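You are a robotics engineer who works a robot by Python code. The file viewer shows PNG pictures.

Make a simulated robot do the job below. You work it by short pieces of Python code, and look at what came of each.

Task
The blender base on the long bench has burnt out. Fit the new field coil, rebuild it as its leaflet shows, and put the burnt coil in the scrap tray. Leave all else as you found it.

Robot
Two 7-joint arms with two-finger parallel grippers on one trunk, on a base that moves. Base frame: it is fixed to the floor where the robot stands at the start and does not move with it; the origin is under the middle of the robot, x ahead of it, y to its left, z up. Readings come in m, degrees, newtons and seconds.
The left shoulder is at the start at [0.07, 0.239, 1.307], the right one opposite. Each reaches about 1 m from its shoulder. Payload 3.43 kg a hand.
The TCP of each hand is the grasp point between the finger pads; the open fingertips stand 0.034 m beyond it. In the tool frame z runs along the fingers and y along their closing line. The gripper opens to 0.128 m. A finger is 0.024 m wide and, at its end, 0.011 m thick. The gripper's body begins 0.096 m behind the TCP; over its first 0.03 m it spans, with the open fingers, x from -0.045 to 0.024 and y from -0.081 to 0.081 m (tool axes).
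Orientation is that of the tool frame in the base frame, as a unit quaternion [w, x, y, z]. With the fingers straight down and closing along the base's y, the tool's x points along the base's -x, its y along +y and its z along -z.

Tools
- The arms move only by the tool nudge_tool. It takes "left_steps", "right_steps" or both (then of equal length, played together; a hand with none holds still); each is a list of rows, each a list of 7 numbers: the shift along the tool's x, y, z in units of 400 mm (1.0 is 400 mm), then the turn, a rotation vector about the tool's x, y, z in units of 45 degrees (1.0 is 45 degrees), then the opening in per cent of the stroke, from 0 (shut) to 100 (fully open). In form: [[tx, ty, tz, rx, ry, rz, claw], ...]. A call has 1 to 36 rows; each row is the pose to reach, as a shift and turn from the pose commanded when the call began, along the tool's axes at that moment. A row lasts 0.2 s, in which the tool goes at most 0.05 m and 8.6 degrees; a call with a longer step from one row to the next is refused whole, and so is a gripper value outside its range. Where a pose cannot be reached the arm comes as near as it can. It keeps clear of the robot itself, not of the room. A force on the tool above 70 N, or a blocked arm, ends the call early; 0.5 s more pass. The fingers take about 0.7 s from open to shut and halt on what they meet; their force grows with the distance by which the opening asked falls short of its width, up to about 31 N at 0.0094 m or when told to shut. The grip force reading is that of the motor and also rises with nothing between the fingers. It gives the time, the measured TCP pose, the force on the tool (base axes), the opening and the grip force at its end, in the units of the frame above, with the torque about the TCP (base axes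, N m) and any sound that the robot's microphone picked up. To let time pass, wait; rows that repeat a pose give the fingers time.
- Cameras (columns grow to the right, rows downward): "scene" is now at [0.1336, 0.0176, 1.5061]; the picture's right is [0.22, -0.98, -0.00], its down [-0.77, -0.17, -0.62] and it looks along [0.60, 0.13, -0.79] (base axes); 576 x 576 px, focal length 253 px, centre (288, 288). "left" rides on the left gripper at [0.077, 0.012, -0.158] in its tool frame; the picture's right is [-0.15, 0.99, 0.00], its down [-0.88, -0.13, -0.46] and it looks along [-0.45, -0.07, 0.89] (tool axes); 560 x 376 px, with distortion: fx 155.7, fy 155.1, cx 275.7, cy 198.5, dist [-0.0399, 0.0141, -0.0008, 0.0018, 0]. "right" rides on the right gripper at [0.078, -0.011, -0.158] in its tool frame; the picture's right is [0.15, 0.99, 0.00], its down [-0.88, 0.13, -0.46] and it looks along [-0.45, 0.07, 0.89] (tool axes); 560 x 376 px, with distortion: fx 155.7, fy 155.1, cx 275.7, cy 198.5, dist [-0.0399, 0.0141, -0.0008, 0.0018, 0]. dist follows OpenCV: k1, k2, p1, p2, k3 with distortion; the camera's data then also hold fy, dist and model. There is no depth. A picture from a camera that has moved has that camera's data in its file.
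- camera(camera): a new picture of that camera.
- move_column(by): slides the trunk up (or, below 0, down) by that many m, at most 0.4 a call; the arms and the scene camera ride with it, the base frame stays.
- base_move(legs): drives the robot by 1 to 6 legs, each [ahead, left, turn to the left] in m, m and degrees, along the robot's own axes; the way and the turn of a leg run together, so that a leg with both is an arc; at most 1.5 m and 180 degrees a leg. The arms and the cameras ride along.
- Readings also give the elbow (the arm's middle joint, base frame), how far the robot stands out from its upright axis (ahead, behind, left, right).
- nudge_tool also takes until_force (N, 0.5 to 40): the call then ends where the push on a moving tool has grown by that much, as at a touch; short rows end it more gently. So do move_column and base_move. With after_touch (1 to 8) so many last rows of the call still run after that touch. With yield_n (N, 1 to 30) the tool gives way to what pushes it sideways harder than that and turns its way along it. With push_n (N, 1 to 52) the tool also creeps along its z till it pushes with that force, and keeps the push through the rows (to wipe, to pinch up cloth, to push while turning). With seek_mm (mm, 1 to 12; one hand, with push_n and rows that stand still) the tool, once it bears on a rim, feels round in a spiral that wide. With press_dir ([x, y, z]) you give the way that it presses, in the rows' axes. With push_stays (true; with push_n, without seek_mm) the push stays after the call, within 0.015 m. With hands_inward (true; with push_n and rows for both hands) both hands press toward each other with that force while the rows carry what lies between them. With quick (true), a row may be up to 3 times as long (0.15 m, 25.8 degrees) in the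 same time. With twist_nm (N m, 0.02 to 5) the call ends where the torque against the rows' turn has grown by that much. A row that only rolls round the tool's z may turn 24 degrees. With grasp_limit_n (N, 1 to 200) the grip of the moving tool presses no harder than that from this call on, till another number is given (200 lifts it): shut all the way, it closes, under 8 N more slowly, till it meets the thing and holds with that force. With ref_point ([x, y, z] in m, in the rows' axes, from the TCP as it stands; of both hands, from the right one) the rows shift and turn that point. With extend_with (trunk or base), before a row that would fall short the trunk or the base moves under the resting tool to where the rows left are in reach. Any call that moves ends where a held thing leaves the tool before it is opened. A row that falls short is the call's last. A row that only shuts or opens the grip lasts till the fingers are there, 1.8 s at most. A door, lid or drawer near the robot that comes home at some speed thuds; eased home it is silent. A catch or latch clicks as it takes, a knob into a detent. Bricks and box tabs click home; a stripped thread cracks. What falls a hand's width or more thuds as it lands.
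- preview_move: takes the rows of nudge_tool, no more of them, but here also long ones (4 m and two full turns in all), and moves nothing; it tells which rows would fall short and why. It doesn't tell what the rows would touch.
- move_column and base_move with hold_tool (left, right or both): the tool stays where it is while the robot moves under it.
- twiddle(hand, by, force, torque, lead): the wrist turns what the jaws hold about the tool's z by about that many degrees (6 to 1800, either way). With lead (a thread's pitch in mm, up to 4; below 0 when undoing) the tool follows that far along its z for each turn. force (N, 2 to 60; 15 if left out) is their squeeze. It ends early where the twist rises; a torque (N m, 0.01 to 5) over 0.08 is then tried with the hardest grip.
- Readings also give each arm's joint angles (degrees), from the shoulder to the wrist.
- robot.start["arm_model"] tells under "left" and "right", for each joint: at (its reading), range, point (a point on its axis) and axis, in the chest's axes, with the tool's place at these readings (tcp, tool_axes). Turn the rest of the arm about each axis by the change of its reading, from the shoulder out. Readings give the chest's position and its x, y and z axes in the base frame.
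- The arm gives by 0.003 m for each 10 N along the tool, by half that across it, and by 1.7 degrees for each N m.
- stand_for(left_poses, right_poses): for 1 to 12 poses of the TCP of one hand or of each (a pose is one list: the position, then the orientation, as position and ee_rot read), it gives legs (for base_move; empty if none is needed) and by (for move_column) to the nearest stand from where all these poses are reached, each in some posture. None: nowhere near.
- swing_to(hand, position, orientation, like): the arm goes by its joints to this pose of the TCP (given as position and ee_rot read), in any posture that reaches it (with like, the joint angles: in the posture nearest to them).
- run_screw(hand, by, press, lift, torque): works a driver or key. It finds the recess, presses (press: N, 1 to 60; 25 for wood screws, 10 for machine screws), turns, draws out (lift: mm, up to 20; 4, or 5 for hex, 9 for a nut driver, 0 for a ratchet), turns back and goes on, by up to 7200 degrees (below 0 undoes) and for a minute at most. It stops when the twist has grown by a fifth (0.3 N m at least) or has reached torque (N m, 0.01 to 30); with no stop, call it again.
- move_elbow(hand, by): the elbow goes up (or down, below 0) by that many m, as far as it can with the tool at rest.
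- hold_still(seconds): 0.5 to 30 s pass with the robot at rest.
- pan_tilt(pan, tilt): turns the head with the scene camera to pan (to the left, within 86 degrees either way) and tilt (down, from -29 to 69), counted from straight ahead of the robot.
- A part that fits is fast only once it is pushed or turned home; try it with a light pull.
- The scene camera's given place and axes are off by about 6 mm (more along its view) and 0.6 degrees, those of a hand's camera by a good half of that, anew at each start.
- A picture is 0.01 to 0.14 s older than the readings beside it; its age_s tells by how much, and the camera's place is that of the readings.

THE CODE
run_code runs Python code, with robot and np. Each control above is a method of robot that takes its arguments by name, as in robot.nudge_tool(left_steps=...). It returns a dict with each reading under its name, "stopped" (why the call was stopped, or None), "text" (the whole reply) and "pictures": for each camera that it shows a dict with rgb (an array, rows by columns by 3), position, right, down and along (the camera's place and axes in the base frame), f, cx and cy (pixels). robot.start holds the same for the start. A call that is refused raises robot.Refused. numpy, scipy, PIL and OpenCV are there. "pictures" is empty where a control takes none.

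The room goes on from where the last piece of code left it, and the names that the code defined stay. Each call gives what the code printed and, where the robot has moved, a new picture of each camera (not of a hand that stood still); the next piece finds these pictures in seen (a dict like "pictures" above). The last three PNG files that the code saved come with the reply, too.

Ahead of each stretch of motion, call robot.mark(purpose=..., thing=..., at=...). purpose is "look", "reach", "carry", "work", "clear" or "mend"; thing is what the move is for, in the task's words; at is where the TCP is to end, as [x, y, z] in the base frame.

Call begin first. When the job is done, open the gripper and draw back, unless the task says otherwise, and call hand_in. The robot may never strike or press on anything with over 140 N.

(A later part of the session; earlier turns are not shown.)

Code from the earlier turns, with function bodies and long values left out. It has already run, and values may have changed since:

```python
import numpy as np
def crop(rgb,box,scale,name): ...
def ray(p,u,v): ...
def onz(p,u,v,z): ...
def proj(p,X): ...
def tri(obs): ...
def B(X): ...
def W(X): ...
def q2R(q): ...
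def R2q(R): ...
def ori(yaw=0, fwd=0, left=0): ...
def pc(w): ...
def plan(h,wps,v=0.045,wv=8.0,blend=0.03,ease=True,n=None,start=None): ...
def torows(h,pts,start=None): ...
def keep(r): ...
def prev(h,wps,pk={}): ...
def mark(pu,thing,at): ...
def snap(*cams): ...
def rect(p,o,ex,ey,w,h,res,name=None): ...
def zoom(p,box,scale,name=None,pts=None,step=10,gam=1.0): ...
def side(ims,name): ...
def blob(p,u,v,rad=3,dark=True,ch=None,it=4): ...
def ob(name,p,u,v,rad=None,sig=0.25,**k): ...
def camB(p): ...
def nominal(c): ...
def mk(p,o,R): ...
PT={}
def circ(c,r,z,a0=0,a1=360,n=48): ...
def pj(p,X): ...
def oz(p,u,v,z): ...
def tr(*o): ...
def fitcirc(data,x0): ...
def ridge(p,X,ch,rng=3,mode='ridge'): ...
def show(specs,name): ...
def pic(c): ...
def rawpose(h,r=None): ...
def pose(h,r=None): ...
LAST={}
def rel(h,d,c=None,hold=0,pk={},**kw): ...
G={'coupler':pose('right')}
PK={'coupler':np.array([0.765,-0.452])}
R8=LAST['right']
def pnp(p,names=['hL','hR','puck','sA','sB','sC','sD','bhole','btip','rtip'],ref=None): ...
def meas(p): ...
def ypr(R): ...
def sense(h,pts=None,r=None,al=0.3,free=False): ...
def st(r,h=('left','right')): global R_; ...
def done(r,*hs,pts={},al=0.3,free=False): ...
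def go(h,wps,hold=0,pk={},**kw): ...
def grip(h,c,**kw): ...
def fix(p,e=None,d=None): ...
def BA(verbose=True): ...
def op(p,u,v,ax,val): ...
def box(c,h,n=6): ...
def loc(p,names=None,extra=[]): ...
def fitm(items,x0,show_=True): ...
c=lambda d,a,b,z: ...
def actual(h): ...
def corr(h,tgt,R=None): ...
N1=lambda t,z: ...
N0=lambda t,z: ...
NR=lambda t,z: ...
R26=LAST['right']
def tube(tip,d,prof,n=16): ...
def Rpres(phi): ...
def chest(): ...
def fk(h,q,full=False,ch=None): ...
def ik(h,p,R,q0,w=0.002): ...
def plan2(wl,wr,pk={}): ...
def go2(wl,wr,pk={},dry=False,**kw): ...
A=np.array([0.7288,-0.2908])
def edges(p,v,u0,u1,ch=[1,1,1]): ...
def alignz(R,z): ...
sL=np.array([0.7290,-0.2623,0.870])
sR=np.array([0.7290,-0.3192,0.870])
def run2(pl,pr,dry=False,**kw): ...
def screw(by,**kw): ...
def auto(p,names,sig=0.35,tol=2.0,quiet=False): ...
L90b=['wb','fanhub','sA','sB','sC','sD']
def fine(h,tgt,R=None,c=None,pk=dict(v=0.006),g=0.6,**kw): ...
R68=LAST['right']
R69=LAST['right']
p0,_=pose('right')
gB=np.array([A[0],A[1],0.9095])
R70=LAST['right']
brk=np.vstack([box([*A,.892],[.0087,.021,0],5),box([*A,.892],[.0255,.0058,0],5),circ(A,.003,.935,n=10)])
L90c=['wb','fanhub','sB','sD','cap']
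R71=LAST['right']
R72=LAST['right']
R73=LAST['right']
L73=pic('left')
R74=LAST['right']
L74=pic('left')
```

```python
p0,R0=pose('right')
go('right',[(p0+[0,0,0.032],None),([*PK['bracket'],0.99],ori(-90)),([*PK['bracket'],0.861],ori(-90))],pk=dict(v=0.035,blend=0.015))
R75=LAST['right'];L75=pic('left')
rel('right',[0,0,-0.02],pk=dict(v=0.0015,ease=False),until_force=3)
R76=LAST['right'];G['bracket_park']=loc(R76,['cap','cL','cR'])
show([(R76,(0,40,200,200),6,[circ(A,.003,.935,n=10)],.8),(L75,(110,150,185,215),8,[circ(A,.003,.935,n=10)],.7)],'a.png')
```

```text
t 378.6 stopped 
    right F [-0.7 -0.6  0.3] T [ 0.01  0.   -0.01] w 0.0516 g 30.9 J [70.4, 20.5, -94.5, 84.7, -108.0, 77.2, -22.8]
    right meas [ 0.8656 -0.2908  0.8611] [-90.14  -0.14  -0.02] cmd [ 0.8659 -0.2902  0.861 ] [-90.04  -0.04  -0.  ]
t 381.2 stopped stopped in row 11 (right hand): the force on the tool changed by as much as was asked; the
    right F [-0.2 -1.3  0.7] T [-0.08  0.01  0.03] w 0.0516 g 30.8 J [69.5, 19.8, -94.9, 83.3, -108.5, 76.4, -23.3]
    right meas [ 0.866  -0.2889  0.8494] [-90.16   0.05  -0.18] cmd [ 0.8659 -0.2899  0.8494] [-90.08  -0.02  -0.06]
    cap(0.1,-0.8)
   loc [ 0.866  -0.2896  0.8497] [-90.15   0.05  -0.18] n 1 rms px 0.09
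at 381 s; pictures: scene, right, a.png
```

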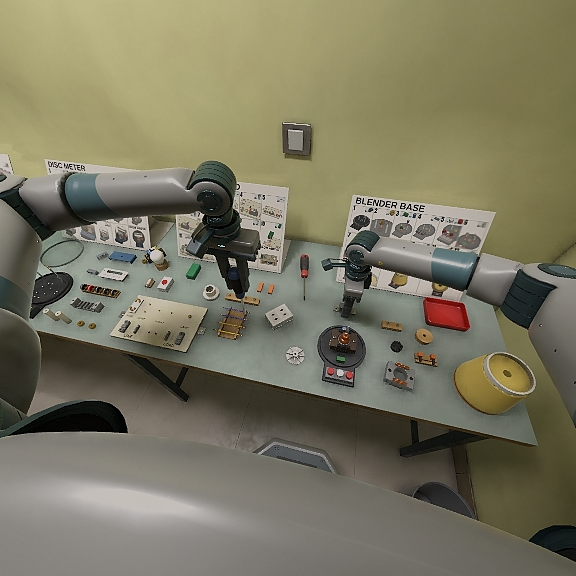

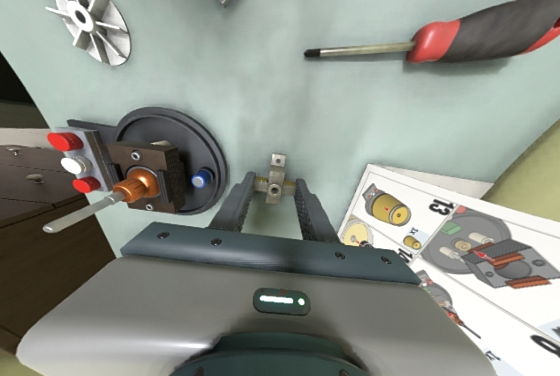

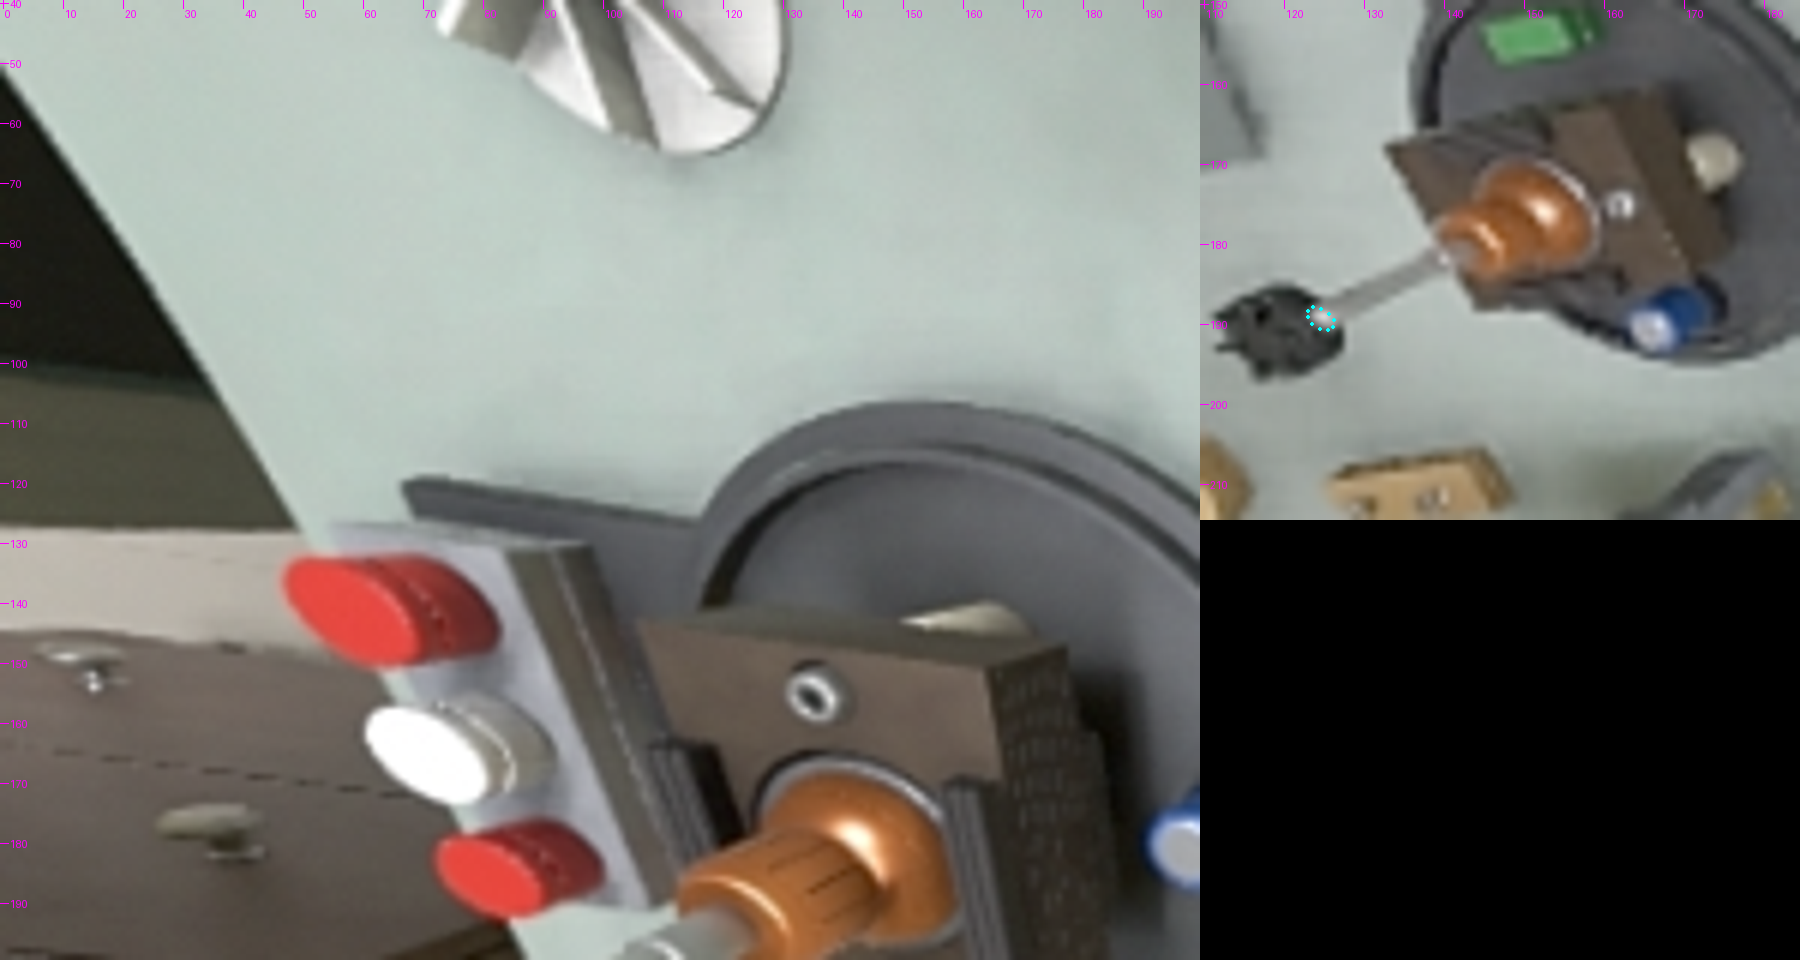

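```python
for n,uv in dict(wb=(71,165),rbL=(58.5,141.7),rbR=(81,185.3)).items(): ob(n,R76,*uv,sig=0.7)
auto(R76,['fanhub']);G['bracket_park']=loc(R76)
ob('uL',R76,134.8,155.6,sig=.4);ob('uL',L75,162,175,sig=.4);ob('uL',R74,277.4,150.6,sig=.5)
loc(L75,['wb','cap','cL','sA','sB','sD','fanhub'])
print(tr((R76,134.8,155.6),(L75,162,175),(R74,277.4,150.6)))
XX=[circ(A,.003,.935,n=10),circ(A,.003,.90,n=10),circ(A,.004,.894,n=12),circ(A,.009,.885,n=16),circ(A,.009,.871,n=16),circ(A,.015,.86,n=24),circ(sL,.003,.862,n=8),circ(sR,.003,.862,n=8)]
show([(R76,(35,135,195,245),9,XX,.8)],'a.png')
```

```text
fanhub(-0.6,0.1)
   loc [ 0.8661 -0.2894  0.8494] [-90.16   0.02  -0.16] n 5 rms px 0.37
    wb(0.2,-0.1) cap(0.1,-0.1) cL(0.2,-0.1) sA(0.1,0.1) sB(0.2,0.0) sD(0.1,0.0) fanhub(0.1,-0.1)
   loc [0.7307 0.0016 1.0503] [-0.19  0.06 -0.01] n 7 rms px 0.05
(array([ 0.7285, -0.2619,  0.8627]), [0.0003, 0.0002, 0.0005])
at 381 s; pictures: a.png
```

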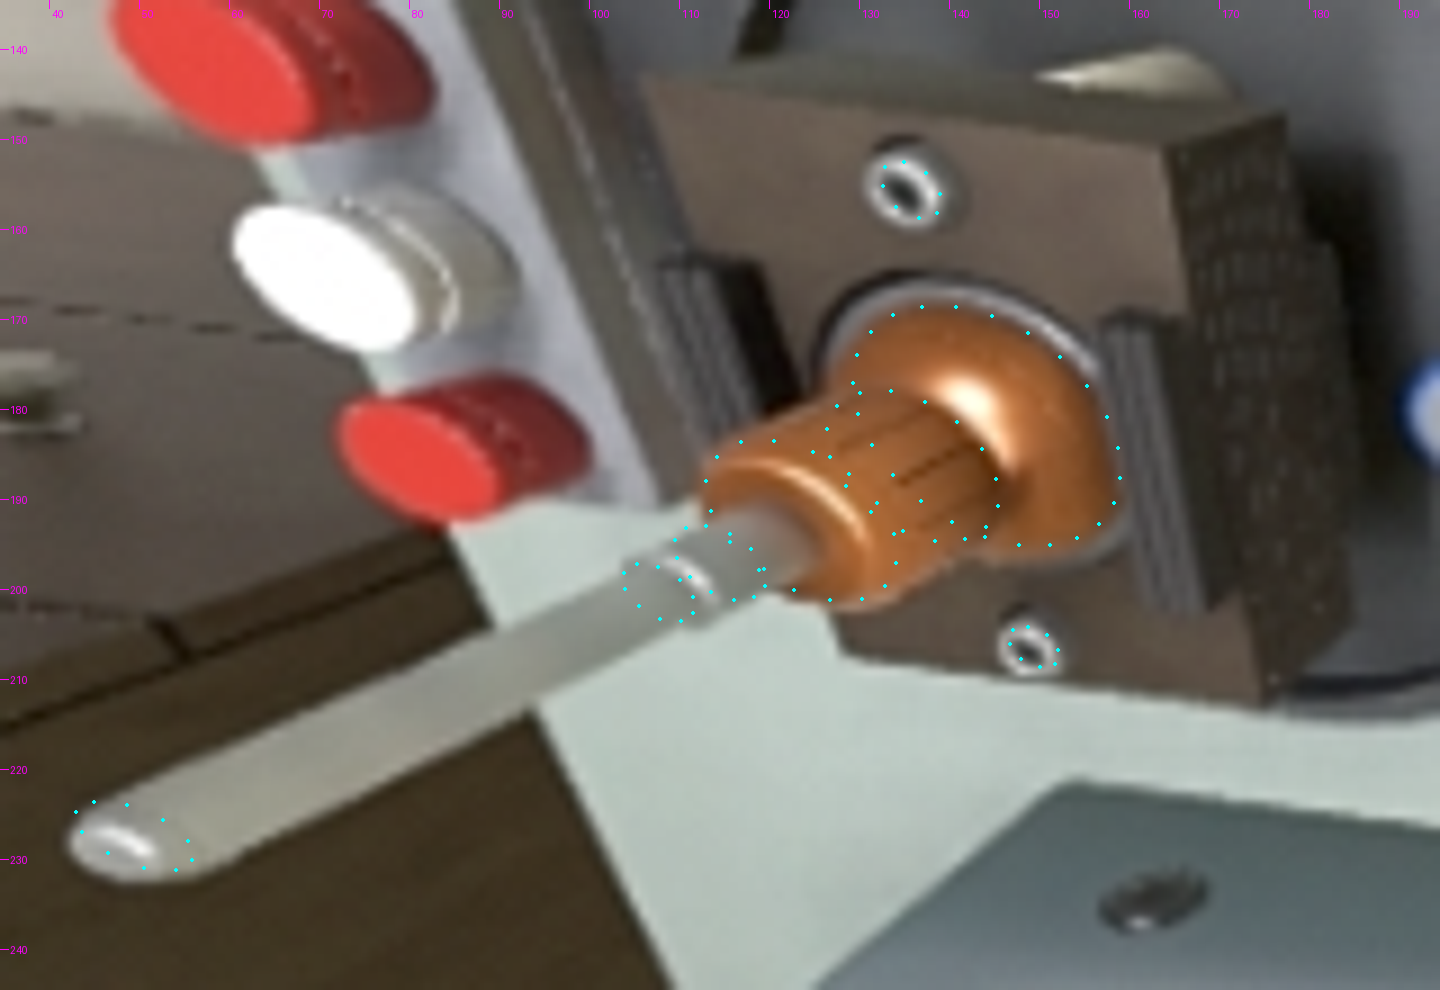

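```python
mark('clear','blender base bracket',pose('right')[0]+[0,0,0.05])
grip('right',pc(.064));R77=LAST['right']
p0,_=pose('right')
gRo=np.array([A[0],A[1]-0.0003,0.9345])
mark('reach','blender base rotor',gRo)
go('right',[(p0+[0,0,0.05],None,pc(.064)),([0.80,-0.29,0.975],ori(-90),pc(.035)),([*gRo[:2],0.982],ori(-90),pc(.024)),([*gRo[:2],0.945],ori(-90),pc(.024))],pk=dict(v=0.035,blend=0.015))
R78=LAST['right'];loc(R78,L90c)
show([(R77,(240,145,310,215),8,None,.8),(R78,(240,145,310,215),8,[circ(A,.003,.935,n=10),circ(A,.009,.885,n=16)],.8)],'a.png')
```

```text
t 381.7 stopped 
    right F [ 0.4 -0.6  1. ] T [ 0.01  0.01 -0.01] w 0.0638 g 0.0 J [69.4, 20.2, -94.7, 83.5, -108.3, 76.1, -23.5]
    right meas [ 0.8657 -0.2897  0.8489] [-90.05   0.02   0.22] cmd [ 0.8659 -0.2898  0.8493] [-90.07  -0.01  -0.03]
t 384.2 stopped 
    right F [0.8 0.9 0.3] T [-0.02 -0.01  0.01] w 0.0243 g 0.1 J [73.4, 27.6, -93.1, 116.7, -107.9, 86.8, 0.1]
    right meas [ 0.7278 -0.2926  0.9441] [-90.12   0.23   0.27] cmd [ 0.7285 -0.2916  0.9447] [-90.04   0.07   0.08]
    wb(-0.4,-0.1) fanhub(-0.4,0.2) sB(-0.6,0.3) cap(-0.5,-0.5)
   loc [ 0.7284 -0.2926  0.9447] [-90.12   0.22   0.28] n 4 rms px 0.15
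at 384 s; pictures: scene, right, a.png
```

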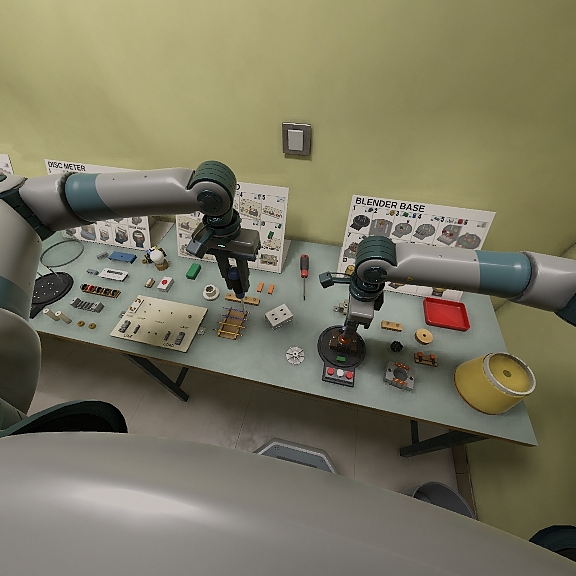

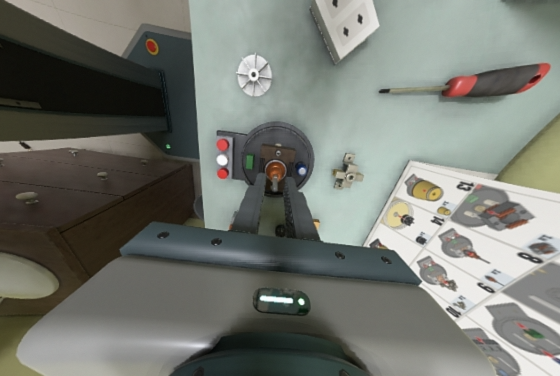

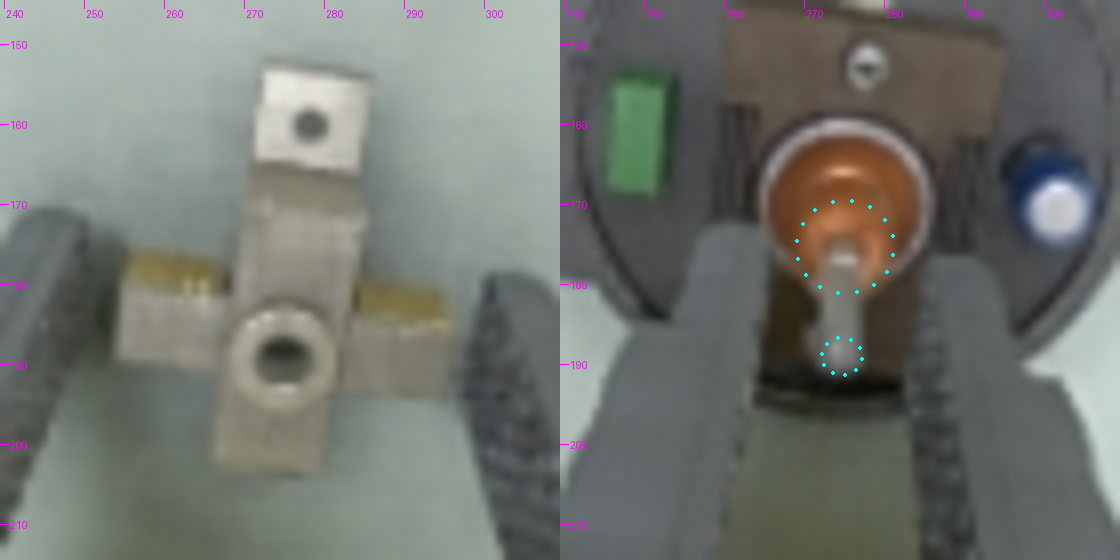

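```python
fine('right',gRo,None,pc(.016),pk=dict(v=0.005))
grip('right',0)
R79=LAST['right'];G['rotor']=loc(R79,L90c)
mark('work','blender base rotor',gRo+[0,0,0.075])
r=rel('right',[0,0,0.075],pk=dict(v=0.005),until_force=10)
R80=LAST['right'];loc(R80,L90c);L80=pic('left');L80['best']=L75['best'];S80=pic('scene')
show([(R80,(240,135,310,215),8,None,.8),(L80,(90,150,185,215),9,None,.7)],'a.png')
```

```text
t 385.8 stopped 
    right F [ 0.3 -1.5  0. ] T [ 0.   -0.01  0.01] w 0.0162 g 0.0 J [72.6, 27.3, -93.6, 116.2, -109.3, 86.2, 0.1]
    right meas [ 0.7292 -0.2904  0.9354] [-90.08  -0.02   0.39] cmd [ 0.7289 -0.2905  0.9348] [-90.05   0.04   0.17]
t 386.3 stopped 
    right F [ 1.2  0.5 -0.1] T [ 0.01 -0.08  0.01] w 0.006 g 31.1 J [72.5, 27.4, -93.6, 116.3, -109.4, 86.2, 0.1]
    right meas [ 0.7277 -0.2912  0.9344] [-90.15  -0.03   0.37] cmd [ 0.7288 -0.2905  0.9348] [-90.06   0.03   0.19]
    wb(-0.7,0.1) fanhub(-0.4,0.1) sB(-0.3,0.2) cap(-0.6,-0.2)
   loc [ 0.7282 -0.2911  0.9344] [-90.13  -0.04   0.37] n 4 rms px 0.17
t 390.3 stopped 
    right F [ 0.  -0.1 -2.9] T [-0.01 -0.03 -0.03] w 0.006 g 30.8 J [79.1, 27.6, -89.7, 119.5, -101.0, 90.3, 2.0]
    right meas [ 0.7293 -0.2904  1.0091] [-90.15   0.02   0.28] cmd [ 0.729  -0.2905  1.0096] [-90.09   0.03   0.22]
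    wb(-0.6,-0.1) fanhub(-0.5,-0.0) sB(-0.3,-0.1) sD(-0.4,-0.1) cap(-0.5,-0.2)
   loc [ 0.73   -0.2904  1.0091] [-90.14  -0.     0.28] n 5 rms px 0.13
at 390 s; pictures: scene, right, a.png
```

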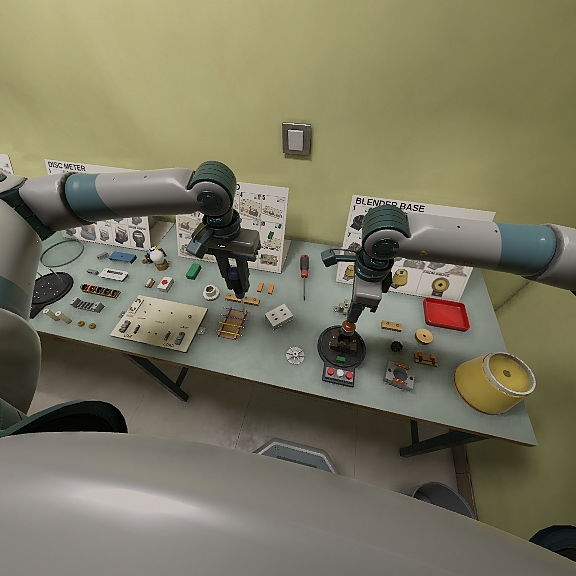

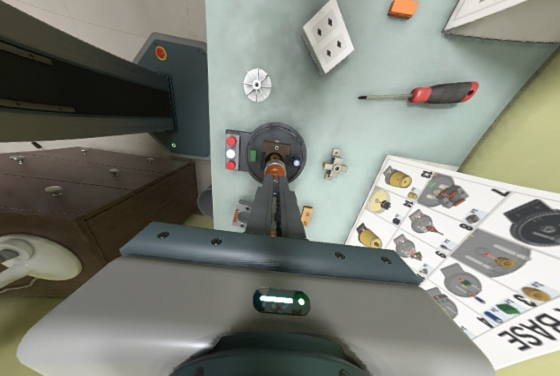

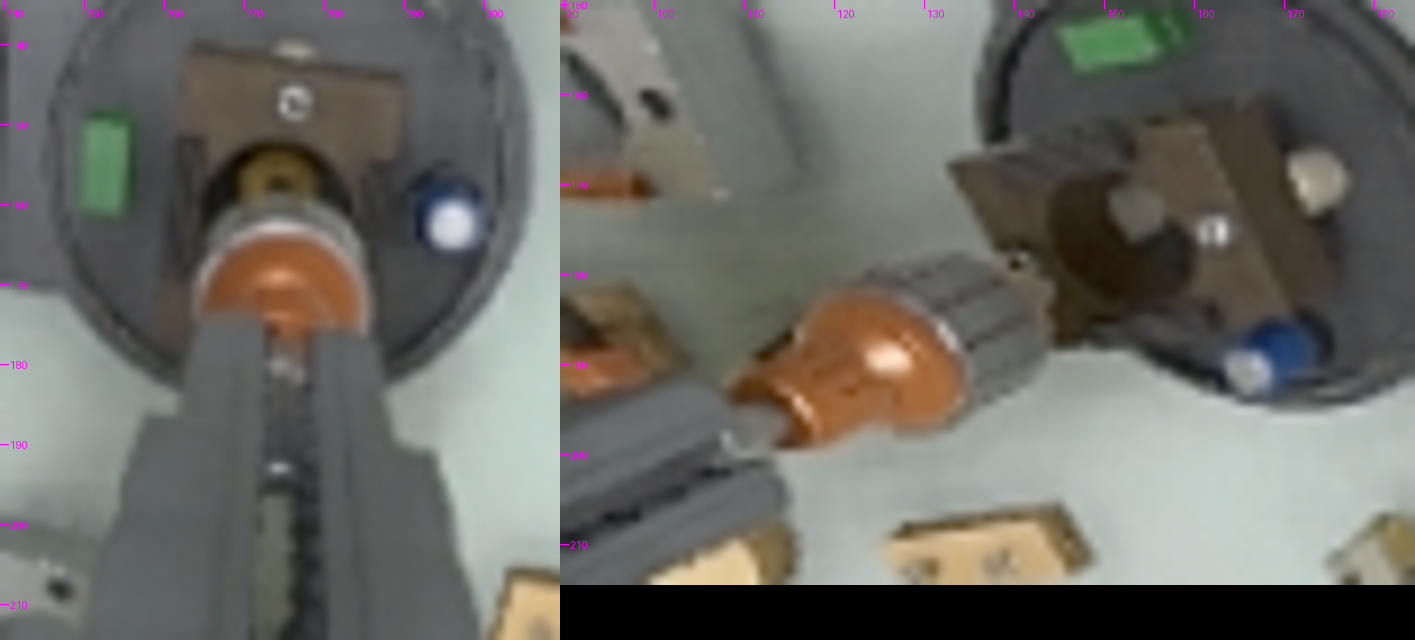

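```python
t,R=R80['best']
XX=[np.array([t+R.apply([0,0,z]) for z in np.arange(0.04,0.135,0.01)])]+[circ(t,.004,t[2]-z,n=10) for z in (.12,)]
show([(L80,(120,165,160,200),18,XX,.7),(S80,(335,315,360,345),20,XX,.7)],'a.png')
show([(R8,(340,142,366,166),25,[circ(PT['puck'],.0045,.8157,n=20)],1),(R26,(255,122,281,146),25,[circ(PT['puck'],.0045,.8157,n=20)],1)],'b.png')
print(op(L80,153.6,173,1,A[1]),op(R80,274.5,157.5,1,A[1]))
```

```text
[ 0.7235 -0.2908  0.8496] [ 0.7288 -0.2908  0.82  ]
at 390 s; pictures: a.png, b.png
```

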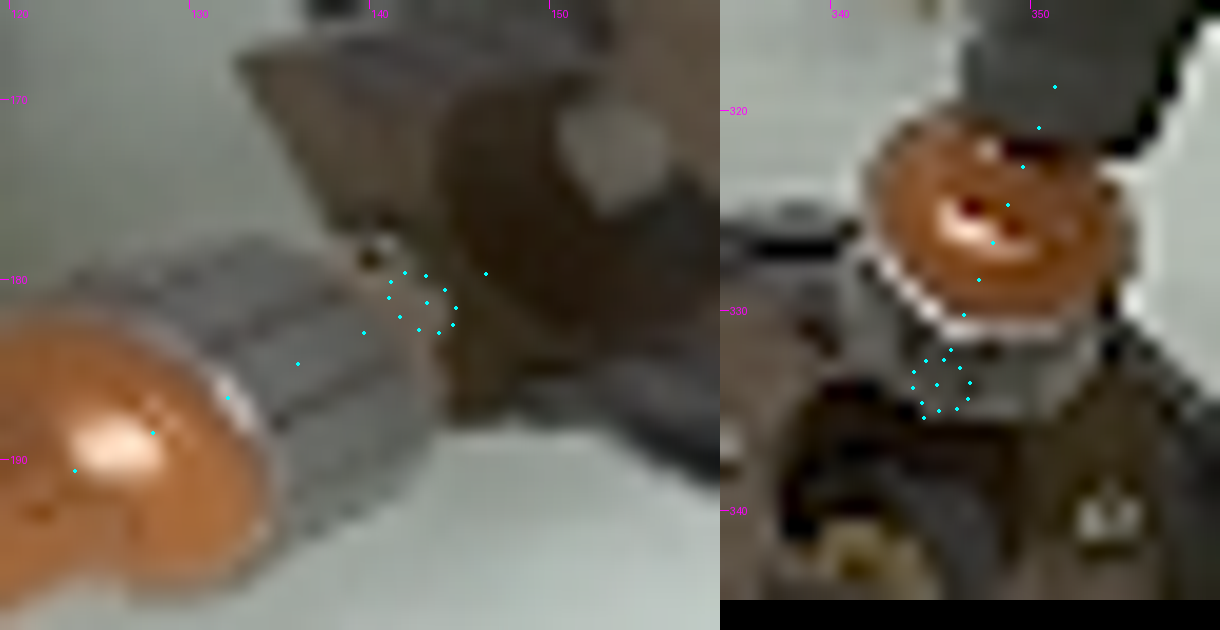

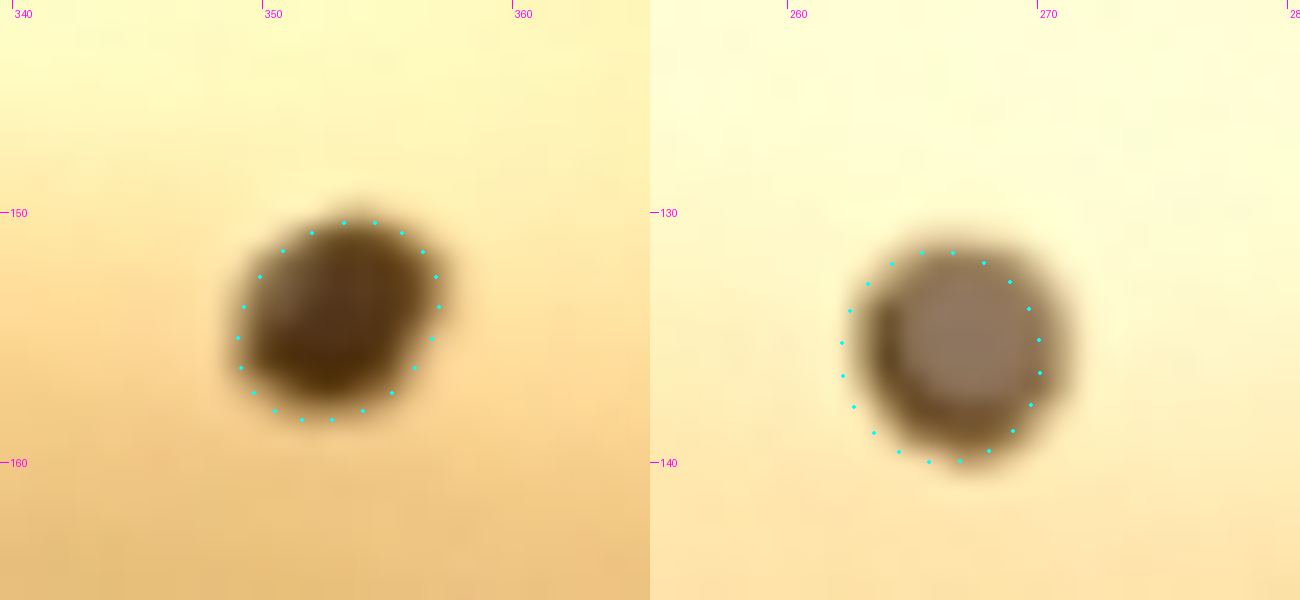

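```python
pk_=PT['puck'];RB_=np.array([-0.0004,0,0.122])
tg=np.array([pk_[0],pk_[1]+0.0004+0.0012,0.946])
mark('carry','blender base rotor',tg+[0,0,-0.02])
p0,R0=pose('right')
go('right',[([tg[0]-0.003,tg[1]+0.006,1.005],ori(-90)),(tg,ori(-90))],pk=dict(v=0.03,blend=0.02))
R81=LAST['right'];t,R=loc(R81,['cap','cL','cR','wb']);bt=t+R.apply(RB_);print(bt-pk_)
x,e=fitcirc([(R26,ridge(R26,circ(pk_,.0238,.8157),[0,0,1],rng=2,mode='edge')),(R8,ridge(R8,circ(pk_,.0238,.8157,-170,10),[0,0,1],rng=2,mode='edge'))],[*pk_[:2],.024,.8157]);print(x,e)
show([(R81,(245,125,305,195),12,[circ(pk_,.024,.8157),circ(pk_,.0045,.8157,n=12),circ(bt,.004,bt[2],n=8),circ(t+R.apply([0,0,.075]),.016,t[2]-.075,n=24)],.8),(R81,(245,125,305,195),12,None,.8)],'a.png')
```

```text
t 394.0 stopped 
    right F [ 0.4  0.7 -2.4] T [-0.01 -0.01  0.  ] w 0.006 g 31.1 J [74.8, 52.4, -90.9, 104.9, -102.6, 79.9, -36.1]
    right meas [ 0.819  -0.5331  0.9457] [-90.09   0.12  -0.03] cmd [ 0.8187 -0.5336  0.9459] [-90.03   0.04  -0.01]
    cL(-0.5,-0.2) cR(-0.7,-0.4)
   loc [ 0.8196 -0.5333  0.9455] [-90.09   0.11  -0.04] n 2 rms px 0.15
[0.0008 0.0017 0.0078]
[ 0.8187 -0.536   0.0246  0.8121] 0.6794428015008955
at 394 s; pictures: scene, right, a.png
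```

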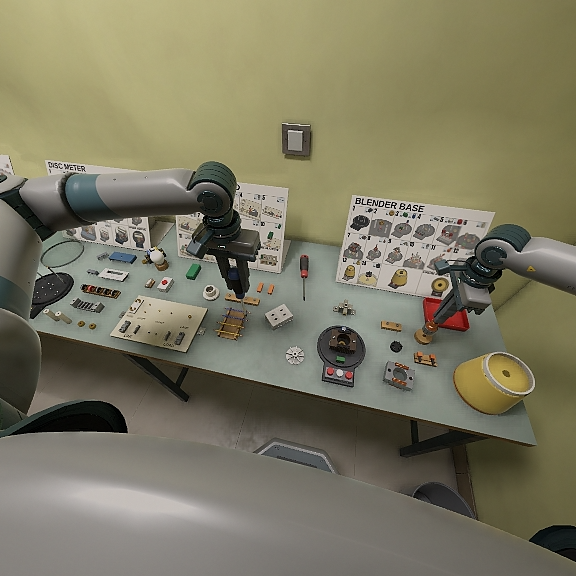

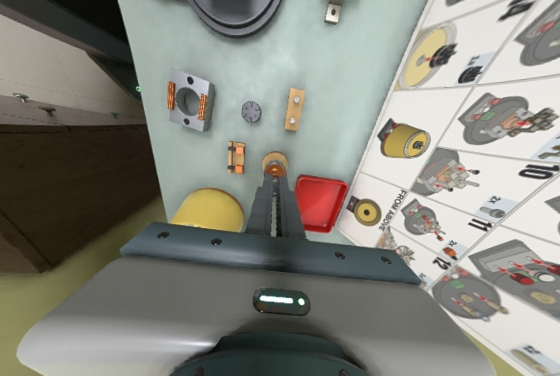

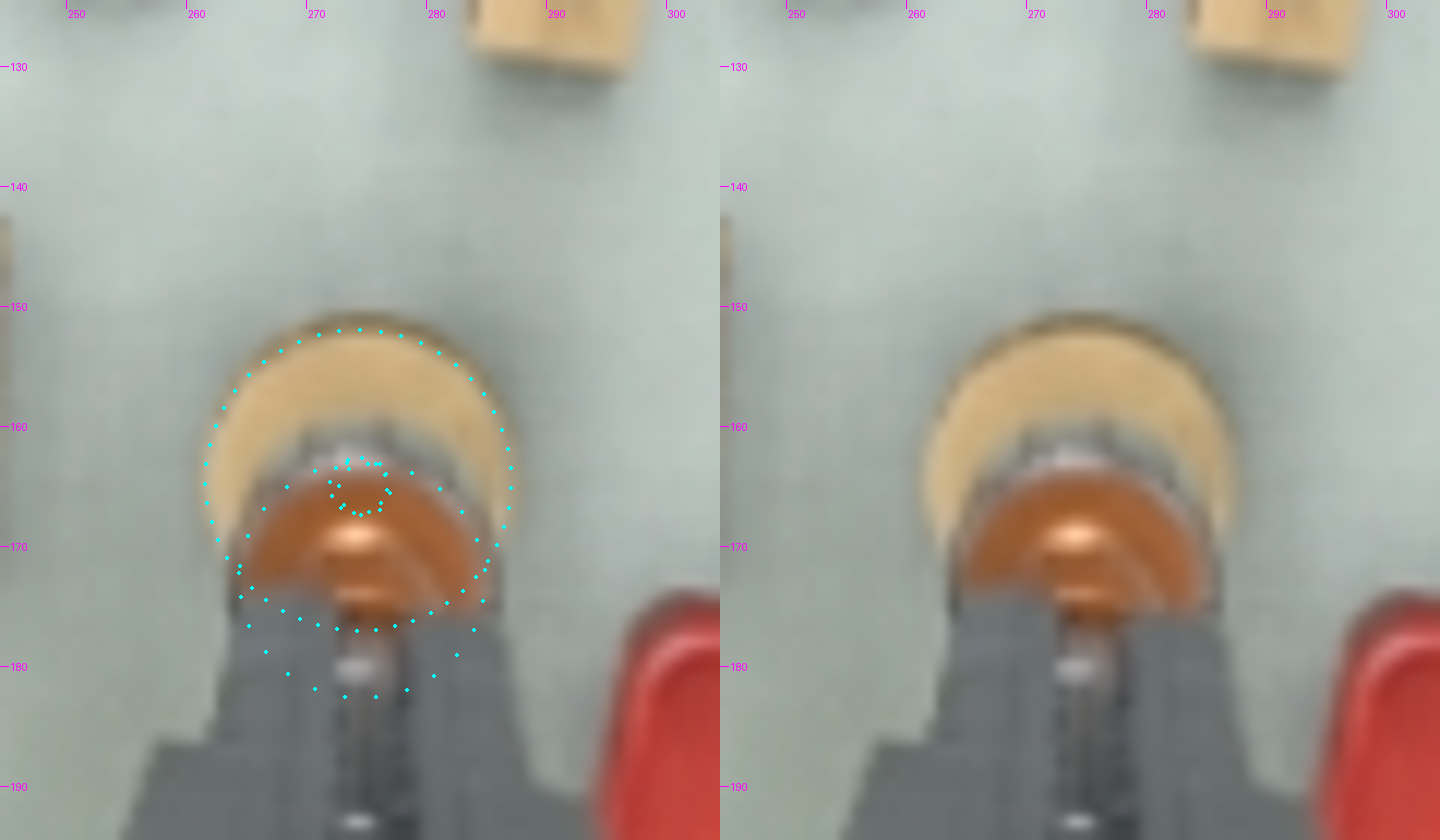

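```python
p0,R0=pose('right')
go('right',[(p0+[-0.0007,-0.0016,-0.004],None),(p0+[-0.0007,-0.0016,-0.026],None)],pk=dict(v=0.0018,ease=False,blend=0.001),until_force=3.5)
R82=LAST['right'];t,R=loc(R82,['cL','cR']);bt=t+R.apply(RB_);print(bt-pk_)
```

```text
t 397.7 stopped stopped in row 15 (right hand): the force on the tool changed by as much as was asked; the
    right F [-0.4  1.1 -3.1] T [0.1  0.01 0.01] w 0.006 g 31.0 J [72.8, 52.2, -91.3, 103.6, -104.1, 77.9, -36.8]
    right meas [ 0.8179 -0.5358  0.9235] [-90.14   0.13   0.12] cmd [ 0.8179 -0.5354  0.9235] [-90.06   0.06   0.03]
    cL(-0.6,0.5) cR(-0.7,-0.0)
   loc [ 0.8184 -0.5355  0.9233] [-90.15   0.11   0.12] n 2 rms px 0.23
[-0.0003 -0.0002 -0.0143]
at 398 s; pictures: scene, right
```

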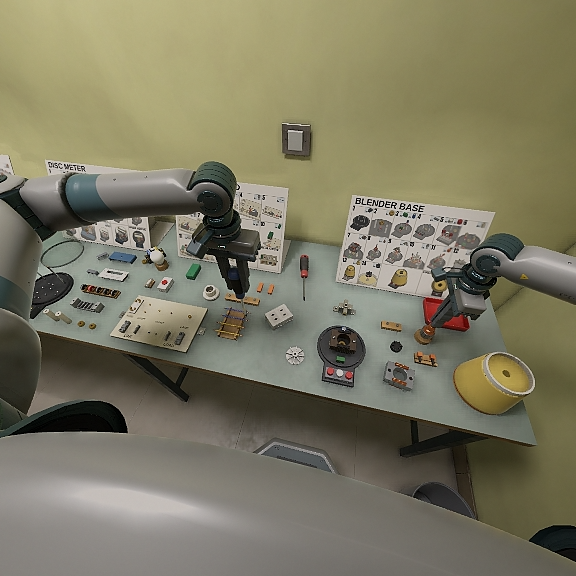

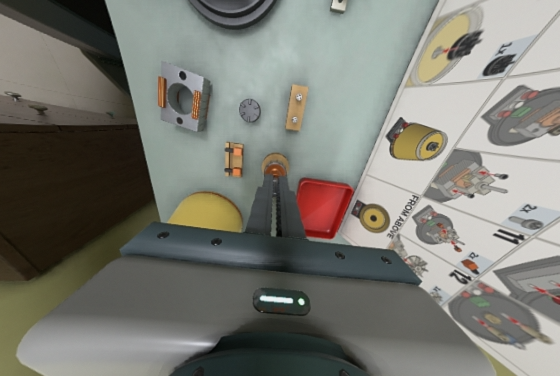

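```python
G['rotor_park']=R82['best']
mark('clear','blender base rotor',pose('right')[0]+[0,0,0.06])
grip('right',pc(.02));R83=LAST['right'];loc(R83,['cL','cR'])
XX=[circ(pk_,.003,.924,n=10)]
show([(R82,(250,140,300,205),12,XX,.8),(R83,(250,140,300,205),12,XX,.8)],'a.png')
```

```text
t 398.2 stopped 
    right F [ 0.5  0.1 -0.2] T [-0.    0.01  0.02] w 0.0195 g 0.0 J [72.7, 52.2, -91.3, 103.5, -104.0, 77.8, -37.0]
    right meas [ 0.818  -0.536   0.9238] [-90.11   0.07   0.21] cmd [ 0.8179 -0.5355  0.9235] [-90.07   0.06   0.05]
    cL(-0.5,0.2) cR(-0.6,-0.2)
   loc [ 0.8185 -0.5359  0.9236] [-90.12   0.06   0.21] n 2 rms px 0.18
at 398 s; pictures: scene, right, a.png
```

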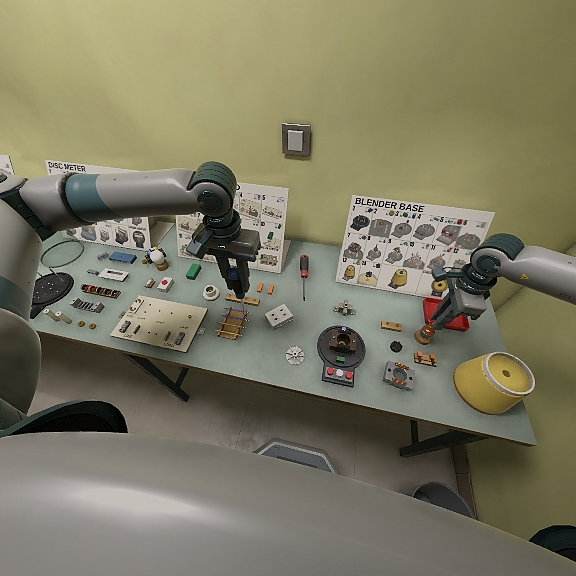

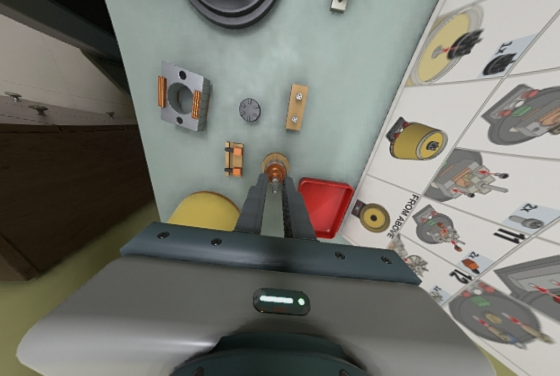

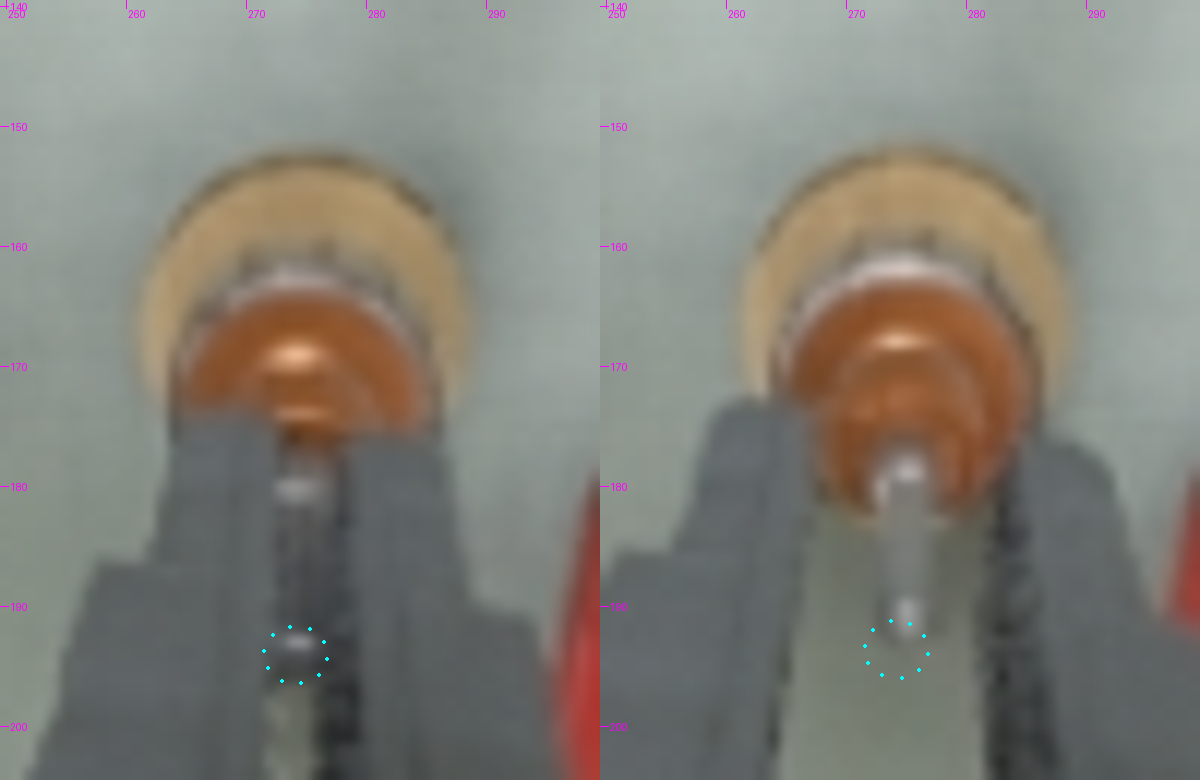

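```python
p0,_=pose('right')
gC=np.array([A[0],A[1],0.8785])
mark('reach','burnt field coil',gC)
go('right',[(p0+[0,0,0.05],None,pc(.02)),([0.77,-0.41,0.975],ori(-90),pc(.05)),([*A,0.94],ori(-90),pc(.068)),([*A,0.89],ori(-90),pc(.068))],pk=dict(v=0.035,blend=0.015))
R84=LAST['right'];loc(R84,L90c)
coilm=np.vstack([box([*A,.86],[.0262,.037,0],8),circ(sL,.003,.8627,n=8),circ(sR,.003,.8627,n=8),circ(A,.004,.82,n=10)])
show([(R84,(230,135,320,220),11,[coilm],.7)],'a.png')
```

```text
t 402.0 stopped 
    right F [-0.2 -0.1 -0.1] T [ 0.01 -0.02  0.02] w 0.068 g 0.1 J [67.6, 26.4, -94.6, 112.4, -114.5, 84.8, -2.2]
    right meas [ 0.7288 -0.2893  0.8895] [-89.7   -0.14  -0.31] cmd [ 0.7288 -0.2903  0.8898] [-89.91  -0.04  -0.09]
    wb(-0.9,0.5) fanhub(-0.6,0.3) capX
   loc [ 0.7294 -0.2889  0.8892] [-89.71  -0.15  -0.3 ] n 2 rms px 0.18
at 402 s; pictures: scene, right, a.png
```

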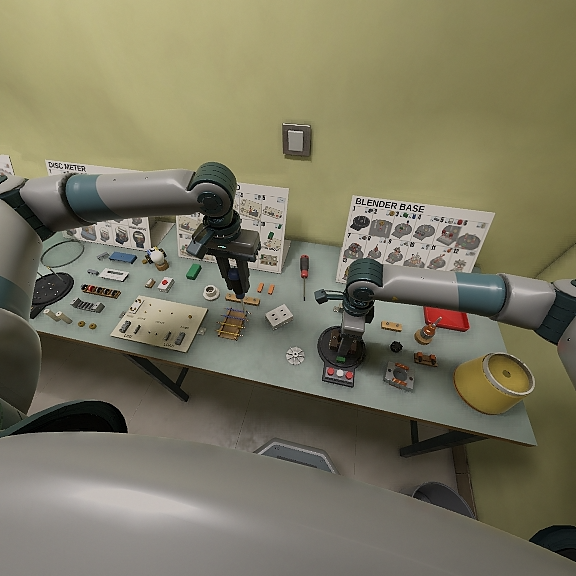

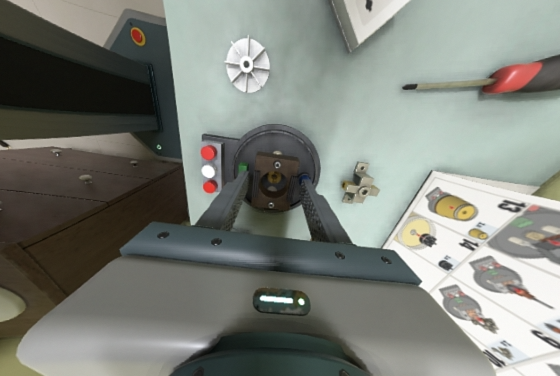

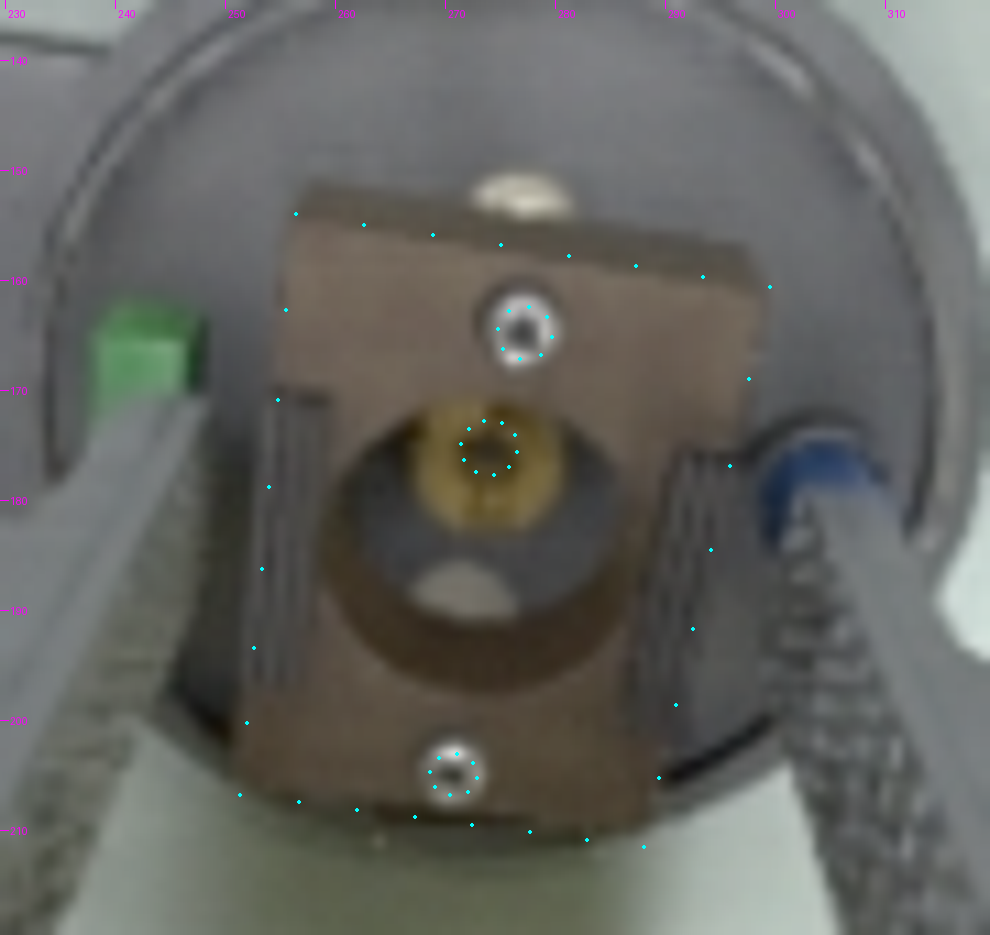

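```python
ob('uL',R84,277.0,164.6,sig=.3);ob('uR',R84,270.7,204.9,sig=.3);ob('uR',R76,148.9,206.8,sig=.4)
fine('right',gC+[0.0002,0,0],None,pc(.062),pk=dict(v=0.005))
grip('right',0)
R85=LAST['right'];G['coil']=loc(R85,['wb','fanhub'])
mark('work','burnt field coil',gC+[0,0,0.04])
r=rel('right',[0,0,0.038],pk=dict(v=0.004),until_force=14)
R86=LAST['right'];loc(R86,['wb','fanhub','sB']);L86=pic('left');L86['best']=L75['best']
show([(R85,(240,140,310,215),8,[coilm],.7),(R86,(240,140,310,215),8,None,.7),(L86,(115,150,185,205),8,None,.7)],'a.png')
```

```text
t 403.5 stopped 
    right F [-0.8 -0.8  0.4] T [0.   0.   0.02] w 0.0622 g 0.0 J [67.7, 26.6, -95.9, 112.1, -114.9, 83.6, -2.2]
    right meas [ 0.7285 -0.2924  0.8799] [-89.73  -0.06  -0.38] cmd [ 0.7286 -0.2919  0.8792] [-89.86  -0.05  -0.18]
t 404.4 stopped 
    right F [-0.7  0.4  0.4] T [0.08 0.   0.01] w 0.0538 g 31.2 J [67.6, 26.7, -95.8, 112.0, -114.7, 83.4, -2.4]
    right meas [ 0.7288 -0.2926  0.88  ] [-89.7    0.15  -0.14] cmd [ 0.7286 -0.292   0.8793] [-89.84  -0.03  -0.17]
    wb(0.1,0.5) fanhub(0.2,0.5)
   loc [ 0.7286 -0.2922  0.8799] [-89.69   0.15  -0.13] n 2 rms px 0.09
t 407.2 stopped 
    right F [-0.3 -0.3 -4.7] T [-0.01 -0.01 -0.02] w 0.0538 g 31.3 J [70.5, 27.0, -93.8, 114.6, -111.2, 86.2, -1.3]
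    right meas [ 0.7294 -0.2922  0.9172] [-89.72   0.18  -0.24] cmd [ 0.7289 -0.292   0.9173] [-89.8    0.03  -0.19]
    wb(-0.6,0.5) fanhub(-0.6,0.0) sB(0.1,-0.2)
   loc [ 0.7298 -0.2919  0.9165] [-89.73   0.17  -0.25] n 3 rms px 0.16
at 407 s; pictures: scene, right, a.png
```

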